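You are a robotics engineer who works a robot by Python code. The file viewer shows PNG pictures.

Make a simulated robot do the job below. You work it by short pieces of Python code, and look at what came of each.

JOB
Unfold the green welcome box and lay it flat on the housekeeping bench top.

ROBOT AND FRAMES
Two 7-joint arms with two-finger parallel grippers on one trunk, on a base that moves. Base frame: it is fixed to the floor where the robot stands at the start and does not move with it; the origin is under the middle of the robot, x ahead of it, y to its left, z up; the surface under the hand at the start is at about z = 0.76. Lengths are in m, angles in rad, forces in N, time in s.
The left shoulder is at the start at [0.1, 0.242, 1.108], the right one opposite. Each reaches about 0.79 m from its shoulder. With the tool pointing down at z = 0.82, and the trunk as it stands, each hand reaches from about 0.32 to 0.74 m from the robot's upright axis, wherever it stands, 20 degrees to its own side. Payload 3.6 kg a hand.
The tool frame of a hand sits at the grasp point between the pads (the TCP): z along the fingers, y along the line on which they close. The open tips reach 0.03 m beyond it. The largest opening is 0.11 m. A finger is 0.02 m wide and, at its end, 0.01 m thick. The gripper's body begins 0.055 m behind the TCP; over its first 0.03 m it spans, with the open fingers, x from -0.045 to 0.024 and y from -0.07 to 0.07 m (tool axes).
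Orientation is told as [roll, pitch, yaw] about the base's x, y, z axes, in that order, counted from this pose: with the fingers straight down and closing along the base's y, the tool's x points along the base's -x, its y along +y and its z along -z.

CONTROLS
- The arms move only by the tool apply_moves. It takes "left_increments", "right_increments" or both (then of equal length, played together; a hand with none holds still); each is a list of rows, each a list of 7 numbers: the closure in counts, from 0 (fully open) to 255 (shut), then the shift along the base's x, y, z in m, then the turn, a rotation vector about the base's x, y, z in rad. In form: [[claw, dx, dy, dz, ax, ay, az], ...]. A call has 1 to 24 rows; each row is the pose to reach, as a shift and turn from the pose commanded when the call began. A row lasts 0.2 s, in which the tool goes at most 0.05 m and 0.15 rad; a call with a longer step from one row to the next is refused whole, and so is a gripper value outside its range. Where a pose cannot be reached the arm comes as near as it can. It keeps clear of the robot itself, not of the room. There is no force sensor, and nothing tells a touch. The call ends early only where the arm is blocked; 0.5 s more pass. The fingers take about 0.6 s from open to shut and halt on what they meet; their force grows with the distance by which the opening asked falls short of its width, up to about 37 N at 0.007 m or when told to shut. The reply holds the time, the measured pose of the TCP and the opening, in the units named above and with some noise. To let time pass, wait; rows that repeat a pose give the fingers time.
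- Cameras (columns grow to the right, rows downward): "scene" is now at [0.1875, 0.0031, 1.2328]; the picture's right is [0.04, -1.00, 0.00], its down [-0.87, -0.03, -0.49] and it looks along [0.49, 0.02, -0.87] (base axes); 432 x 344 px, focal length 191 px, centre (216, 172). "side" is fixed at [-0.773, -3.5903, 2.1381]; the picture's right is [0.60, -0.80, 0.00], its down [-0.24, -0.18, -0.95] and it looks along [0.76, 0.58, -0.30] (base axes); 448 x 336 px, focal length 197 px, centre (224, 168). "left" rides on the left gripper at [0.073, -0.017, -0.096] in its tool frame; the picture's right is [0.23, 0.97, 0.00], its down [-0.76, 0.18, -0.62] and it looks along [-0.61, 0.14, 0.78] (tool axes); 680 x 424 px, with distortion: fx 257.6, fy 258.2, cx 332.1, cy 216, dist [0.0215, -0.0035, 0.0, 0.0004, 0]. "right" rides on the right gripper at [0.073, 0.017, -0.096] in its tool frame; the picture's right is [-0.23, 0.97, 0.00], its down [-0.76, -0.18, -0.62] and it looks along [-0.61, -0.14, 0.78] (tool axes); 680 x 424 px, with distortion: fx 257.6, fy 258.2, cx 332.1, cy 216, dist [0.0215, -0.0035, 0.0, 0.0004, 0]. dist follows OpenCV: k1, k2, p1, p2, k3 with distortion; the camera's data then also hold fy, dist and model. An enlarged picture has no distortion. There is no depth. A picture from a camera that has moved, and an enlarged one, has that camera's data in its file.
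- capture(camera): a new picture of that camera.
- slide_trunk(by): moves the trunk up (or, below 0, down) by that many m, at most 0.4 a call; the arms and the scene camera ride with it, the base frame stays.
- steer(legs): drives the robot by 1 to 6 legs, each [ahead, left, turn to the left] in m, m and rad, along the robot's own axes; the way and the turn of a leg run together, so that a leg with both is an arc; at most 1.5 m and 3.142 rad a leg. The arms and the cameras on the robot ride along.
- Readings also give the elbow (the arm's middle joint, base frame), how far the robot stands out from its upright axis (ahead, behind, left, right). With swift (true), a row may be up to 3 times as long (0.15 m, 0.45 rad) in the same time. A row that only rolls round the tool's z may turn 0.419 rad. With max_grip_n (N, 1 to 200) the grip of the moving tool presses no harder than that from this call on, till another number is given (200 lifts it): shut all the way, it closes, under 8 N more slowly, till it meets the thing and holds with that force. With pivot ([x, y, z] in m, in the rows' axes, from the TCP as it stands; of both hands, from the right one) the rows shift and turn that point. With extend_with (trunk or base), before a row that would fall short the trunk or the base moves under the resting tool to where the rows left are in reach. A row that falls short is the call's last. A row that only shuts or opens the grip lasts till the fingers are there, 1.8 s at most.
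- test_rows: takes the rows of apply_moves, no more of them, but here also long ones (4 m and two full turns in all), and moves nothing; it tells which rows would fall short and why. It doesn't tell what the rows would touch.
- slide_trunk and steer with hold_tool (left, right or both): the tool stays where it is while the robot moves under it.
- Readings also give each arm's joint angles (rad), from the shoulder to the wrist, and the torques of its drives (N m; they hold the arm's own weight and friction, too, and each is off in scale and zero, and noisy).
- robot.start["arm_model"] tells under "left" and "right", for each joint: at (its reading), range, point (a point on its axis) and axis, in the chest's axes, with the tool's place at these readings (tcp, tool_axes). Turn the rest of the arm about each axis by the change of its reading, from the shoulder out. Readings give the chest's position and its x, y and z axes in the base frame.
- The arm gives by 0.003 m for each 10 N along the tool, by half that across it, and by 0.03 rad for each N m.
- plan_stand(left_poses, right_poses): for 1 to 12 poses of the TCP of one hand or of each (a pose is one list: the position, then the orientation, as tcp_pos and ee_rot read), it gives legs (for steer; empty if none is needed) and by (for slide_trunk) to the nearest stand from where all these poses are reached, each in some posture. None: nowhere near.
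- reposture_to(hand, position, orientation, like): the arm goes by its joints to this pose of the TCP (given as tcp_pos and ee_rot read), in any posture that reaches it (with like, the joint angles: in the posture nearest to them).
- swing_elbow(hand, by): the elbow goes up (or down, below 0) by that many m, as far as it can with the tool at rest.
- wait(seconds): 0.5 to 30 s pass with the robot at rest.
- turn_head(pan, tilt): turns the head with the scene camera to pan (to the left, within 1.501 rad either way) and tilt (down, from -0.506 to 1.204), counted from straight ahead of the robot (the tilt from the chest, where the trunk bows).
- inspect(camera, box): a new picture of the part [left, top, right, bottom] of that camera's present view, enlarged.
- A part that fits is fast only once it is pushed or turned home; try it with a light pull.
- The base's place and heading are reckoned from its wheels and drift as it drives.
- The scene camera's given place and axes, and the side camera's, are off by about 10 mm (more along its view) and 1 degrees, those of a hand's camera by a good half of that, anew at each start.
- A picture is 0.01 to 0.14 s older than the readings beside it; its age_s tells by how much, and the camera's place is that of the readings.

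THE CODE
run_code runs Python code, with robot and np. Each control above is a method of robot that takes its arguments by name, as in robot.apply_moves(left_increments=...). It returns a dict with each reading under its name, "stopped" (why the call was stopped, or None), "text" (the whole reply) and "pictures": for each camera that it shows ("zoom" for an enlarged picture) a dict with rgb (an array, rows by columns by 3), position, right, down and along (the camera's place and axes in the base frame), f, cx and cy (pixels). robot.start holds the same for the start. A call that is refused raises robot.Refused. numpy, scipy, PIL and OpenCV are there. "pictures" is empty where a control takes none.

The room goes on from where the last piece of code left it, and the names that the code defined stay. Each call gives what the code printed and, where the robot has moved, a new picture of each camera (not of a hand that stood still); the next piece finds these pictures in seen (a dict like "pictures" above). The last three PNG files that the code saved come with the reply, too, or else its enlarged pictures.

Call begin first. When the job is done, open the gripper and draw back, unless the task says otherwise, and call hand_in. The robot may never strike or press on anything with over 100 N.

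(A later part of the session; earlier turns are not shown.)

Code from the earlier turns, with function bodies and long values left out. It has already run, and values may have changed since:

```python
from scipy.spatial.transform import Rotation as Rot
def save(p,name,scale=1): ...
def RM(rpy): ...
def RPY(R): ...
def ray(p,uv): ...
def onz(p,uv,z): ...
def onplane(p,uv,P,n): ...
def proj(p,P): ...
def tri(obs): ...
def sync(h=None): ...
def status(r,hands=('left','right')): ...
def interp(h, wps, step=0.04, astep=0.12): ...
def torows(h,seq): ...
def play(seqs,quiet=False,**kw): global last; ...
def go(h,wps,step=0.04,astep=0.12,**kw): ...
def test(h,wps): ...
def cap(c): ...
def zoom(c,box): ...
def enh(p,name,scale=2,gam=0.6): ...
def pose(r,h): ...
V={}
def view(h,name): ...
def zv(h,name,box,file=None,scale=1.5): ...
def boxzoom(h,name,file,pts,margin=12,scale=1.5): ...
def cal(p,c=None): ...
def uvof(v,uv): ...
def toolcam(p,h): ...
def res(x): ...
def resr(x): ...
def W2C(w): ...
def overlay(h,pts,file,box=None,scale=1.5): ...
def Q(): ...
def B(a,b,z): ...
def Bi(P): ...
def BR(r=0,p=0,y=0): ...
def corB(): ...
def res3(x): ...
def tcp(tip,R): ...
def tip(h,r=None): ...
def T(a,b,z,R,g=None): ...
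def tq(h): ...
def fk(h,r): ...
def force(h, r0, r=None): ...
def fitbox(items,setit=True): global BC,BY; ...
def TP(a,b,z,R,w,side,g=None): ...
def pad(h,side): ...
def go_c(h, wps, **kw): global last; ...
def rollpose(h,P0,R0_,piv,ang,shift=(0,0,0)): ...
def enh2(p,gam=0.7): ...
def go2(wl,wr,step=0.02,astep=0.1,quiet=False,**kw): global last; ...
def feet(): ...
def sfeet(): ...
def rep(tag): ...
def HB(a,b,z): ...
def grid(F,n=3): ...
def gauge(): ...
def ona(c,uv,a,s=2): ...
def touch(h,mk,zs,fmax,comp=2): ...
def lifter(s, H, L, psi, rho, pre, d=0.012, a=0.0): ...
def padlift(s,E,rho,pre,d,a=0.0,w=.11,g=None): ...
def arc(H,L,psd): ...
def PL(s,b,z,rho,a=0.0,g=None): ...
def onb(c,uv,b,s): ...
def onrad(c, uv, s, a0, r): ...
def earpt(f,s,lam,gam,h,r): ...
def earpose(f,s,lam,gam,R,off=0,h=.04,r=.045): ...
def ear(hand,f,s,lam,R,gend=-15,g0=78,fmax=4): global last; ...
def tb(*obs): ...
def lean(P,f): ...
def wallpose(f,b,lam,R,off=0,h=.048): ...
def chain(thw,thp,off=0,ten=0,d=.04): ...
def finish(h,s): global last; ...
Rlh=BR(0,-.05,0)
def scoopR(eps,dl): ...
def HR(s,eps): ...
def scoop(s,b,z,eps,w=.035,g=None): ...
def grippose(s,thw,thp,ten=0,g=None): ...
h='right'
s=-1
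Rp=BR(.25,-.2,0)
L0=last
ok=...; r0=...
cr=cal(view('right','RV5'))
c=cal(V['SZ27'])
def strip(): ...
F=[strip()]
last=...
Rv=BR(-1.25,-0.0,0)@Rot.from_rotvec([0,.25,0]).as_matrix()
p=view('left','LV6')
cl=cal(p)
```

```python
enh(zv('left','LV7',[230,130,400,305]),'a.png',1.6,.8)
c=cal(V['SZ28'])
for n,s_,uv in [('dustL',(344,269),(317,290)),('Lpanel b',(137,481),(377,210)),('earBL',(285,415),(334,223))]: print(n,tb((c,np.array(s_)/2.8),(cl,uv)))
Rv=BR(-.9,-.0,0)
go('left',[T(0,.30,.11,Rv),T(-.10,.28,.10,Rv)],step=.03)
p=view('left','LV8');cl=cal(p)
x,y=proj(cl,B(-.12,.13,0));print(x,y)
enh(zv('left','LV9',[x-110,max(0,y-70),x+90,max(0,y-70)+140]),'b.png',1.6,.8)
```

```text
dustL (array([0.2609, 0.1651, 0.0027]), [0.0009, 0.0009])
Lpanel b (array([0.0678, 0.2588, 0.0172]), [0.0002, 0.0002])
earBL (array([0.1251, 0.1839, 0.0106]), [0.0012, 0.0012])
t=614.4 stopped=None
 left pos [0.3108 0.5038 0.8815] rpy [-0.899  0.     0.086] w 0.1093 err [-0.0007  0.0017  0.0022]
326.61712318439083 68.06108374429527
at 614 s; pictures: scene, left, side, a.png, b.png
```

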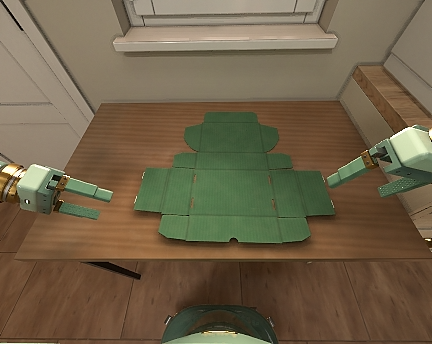

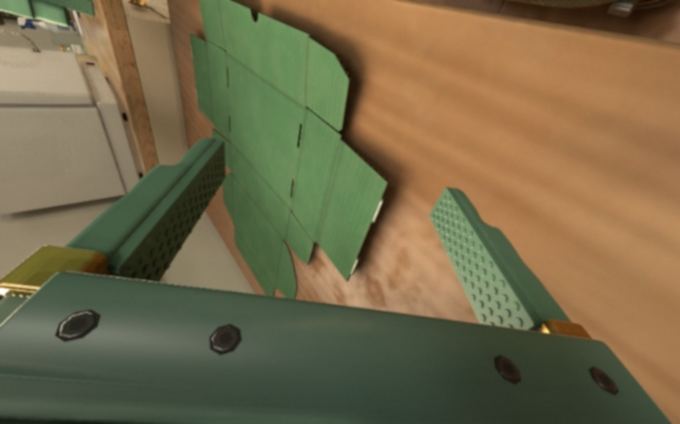

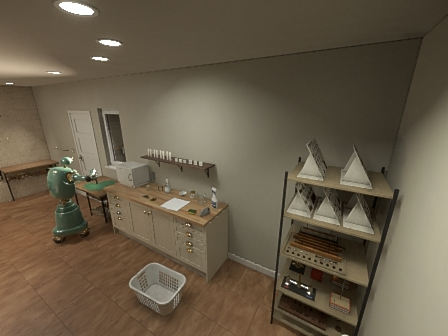

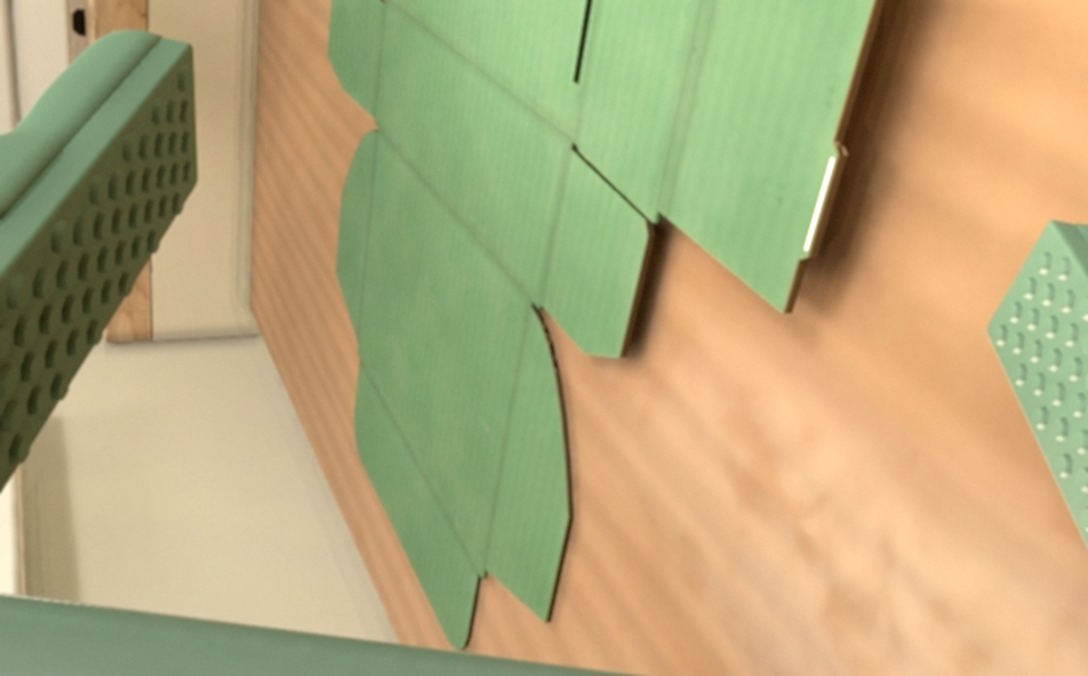

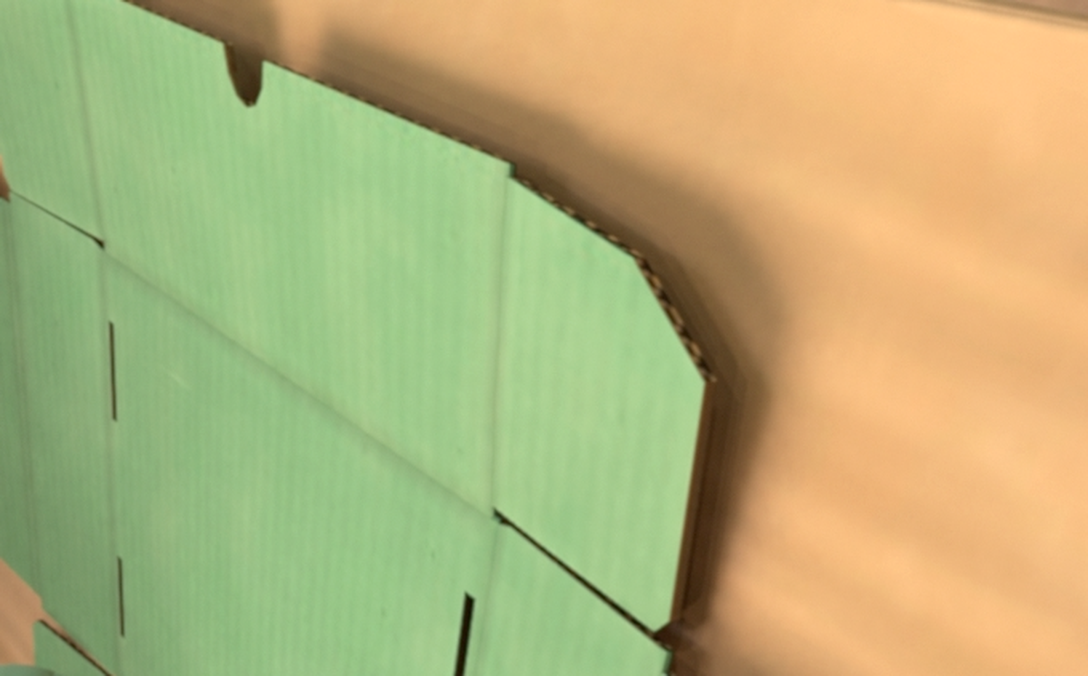

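```python
c9=cal(V['LV9'])
for n,s_,uv in [('front top L',(347,867),(512,163)),('notch L',(576,875),(263,61)),('earFL',(201,821),(707,381)),('base corner',(366,733),(496,517))]: print(n,tb((c,np.array(s_)/2.8),(c9,np.array(uv)/1.6)))
c7=cal(V['LV7'])
for n,s_,uv in [('lid L',(432,245),(484,574)),('back top L',(402,402),(534,305)),('earBL',(285,415),(621,356))]: print(n,tb((c,np.array(s_)/2.8),(c7,np.array(uv)/1.6)))
for uv in [(20,259),(216,261),(425,261)]: print(Bi(onz(cal(view('scene','tmp')),uv,.76)))
```

```text
front top L (array([-0.1431,  0.1138,  0.0146]), [0.0, 0.0])
notch L (array([-0.1437,  0.0111,  0.0158]), [0.0008, 0.0008])
earFL (array([-0.1247,  0.183 ,  0.0168]), [0.0001, 0.0001])
base corner (array([-0.0755,  0.1137,  0.0051]), [0.0003, 0.0003])
lid L (array([0.286 , 0.106 , 0.0045]), [0.0001, 0.0001])
back top L (array([0.1405, 0.1144, 0.0069]), [0.0016, 0.0016])
earBL (array([0.1245, 0.1839, 0.01  ]), [0.0003, 0.0003])
Traceback (most recent call last):
  File "code85", line 6, in <module>
    for uv in [(20,259),(216,261),(425,261)]: print(Bi(onz(cal(view('scene','tmp')),uv,.76)))
                                                               ~~~~^^^^^^^^^^^^^^^
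  File "code10", line 4, in view
    p=cap(h);p['pose']=pose(last,h);p['hand']=h;V[name]=p;return p
                       ~~~~^^^^^^^^
  File "code9", line 4, in pose
    def pose(r,h): return np.array(r[h+'_tcp_pos']),RM(r[h+'_ee_rot'])
                                   ~^^^^^^^^^^^^^^
KeyError: 'scene_tcp_pos'
at 614 s; pictures: none, as the robot has not moved
```

```python
sync()
go2([T(-.08,.30,.16,BR(-.5,0,0),0),T(-.07,.32,.24,BR(-.1,0,0))],[T(-.08,-.23,.20,BR(.2,-.1,0),0),T(-.07,-.25,.26,BR(.1,-.1,0))],step=.03)
last=robot.wait(seconds=10);status(last)
save(zoom('scene',[110,85,360,270]),'c.png',2.6)
save(zoom('side',[50,140,230,260]),'b.png',2.2)
```

```text
t=626.4 stopped=None
 left pos [0.3398 0.5212 1.0291] rpy [-0.105  0.004  0.084] w 0.1093 err [-0.0001 -0.0021 -0.0017]
 right pos [ 0.3813 -0.0505  1.0513] rpy [ 0.106 -0.097  0.087] w 0.1092 err [-0.0025  0.0007  0.0006]
at 626 s; pictures: scene, right, left, side, c.png, b.png
```

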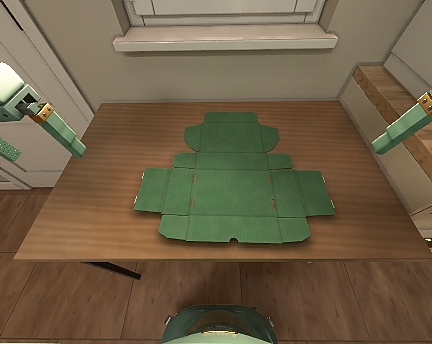

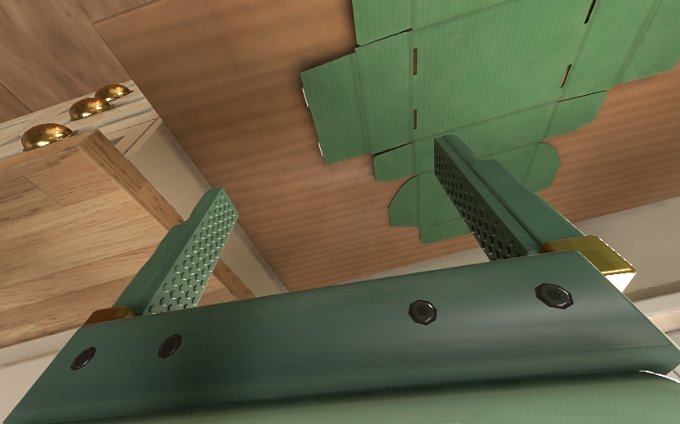

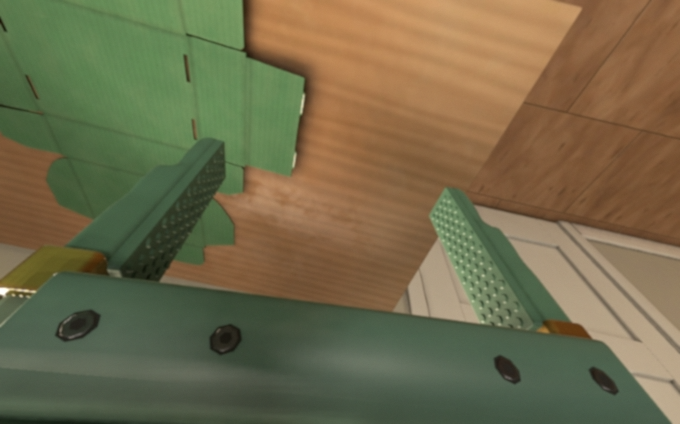

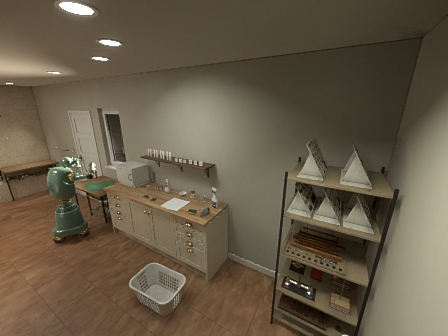

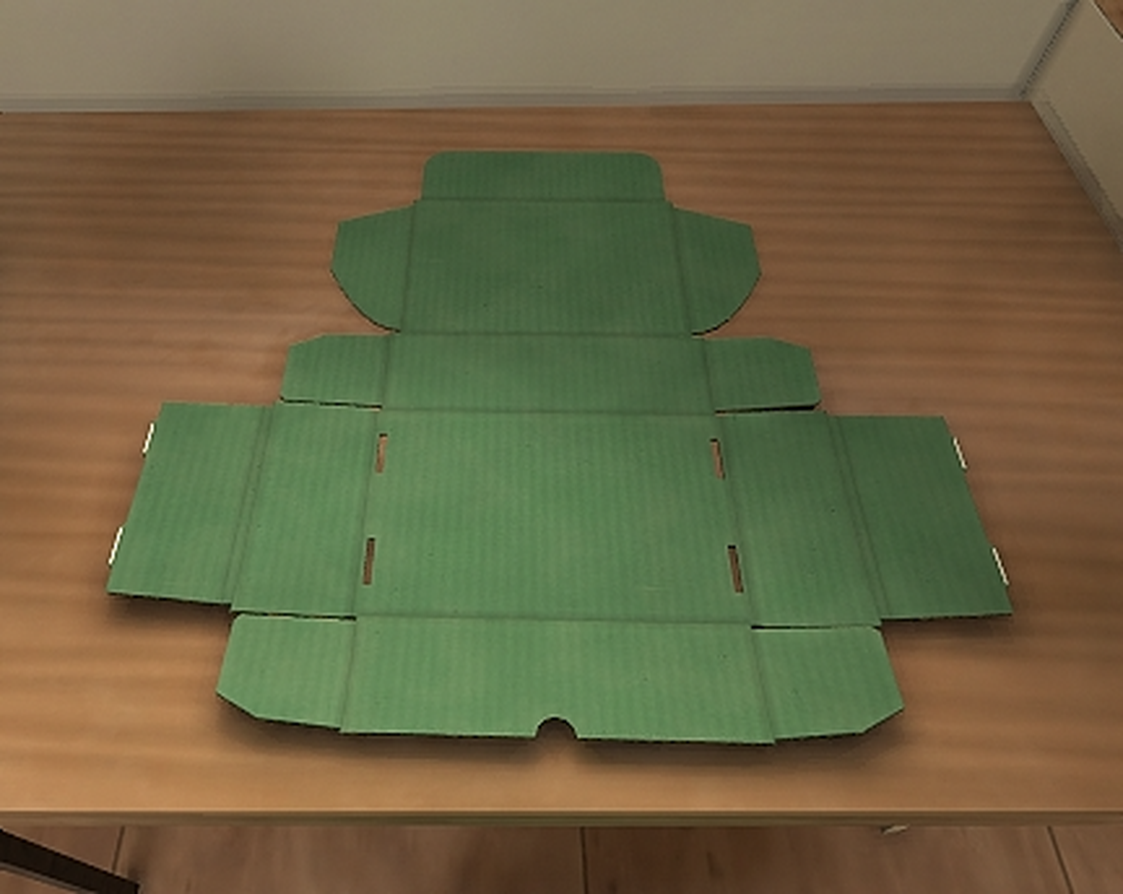

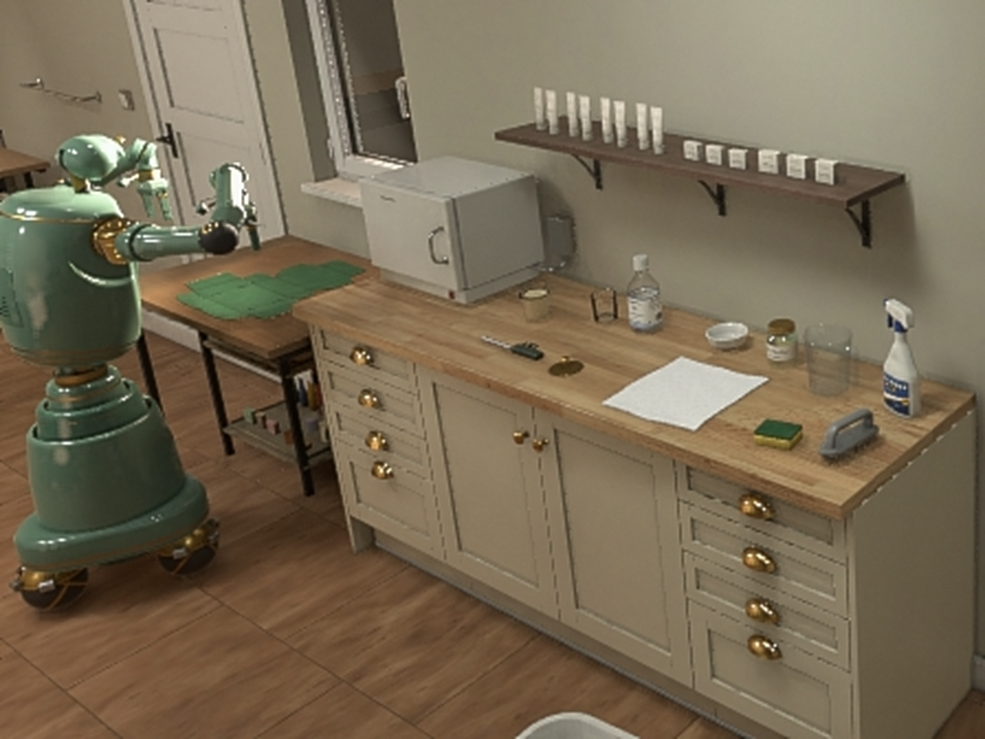

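Request:
hand_in()

```text
Handed in.
```

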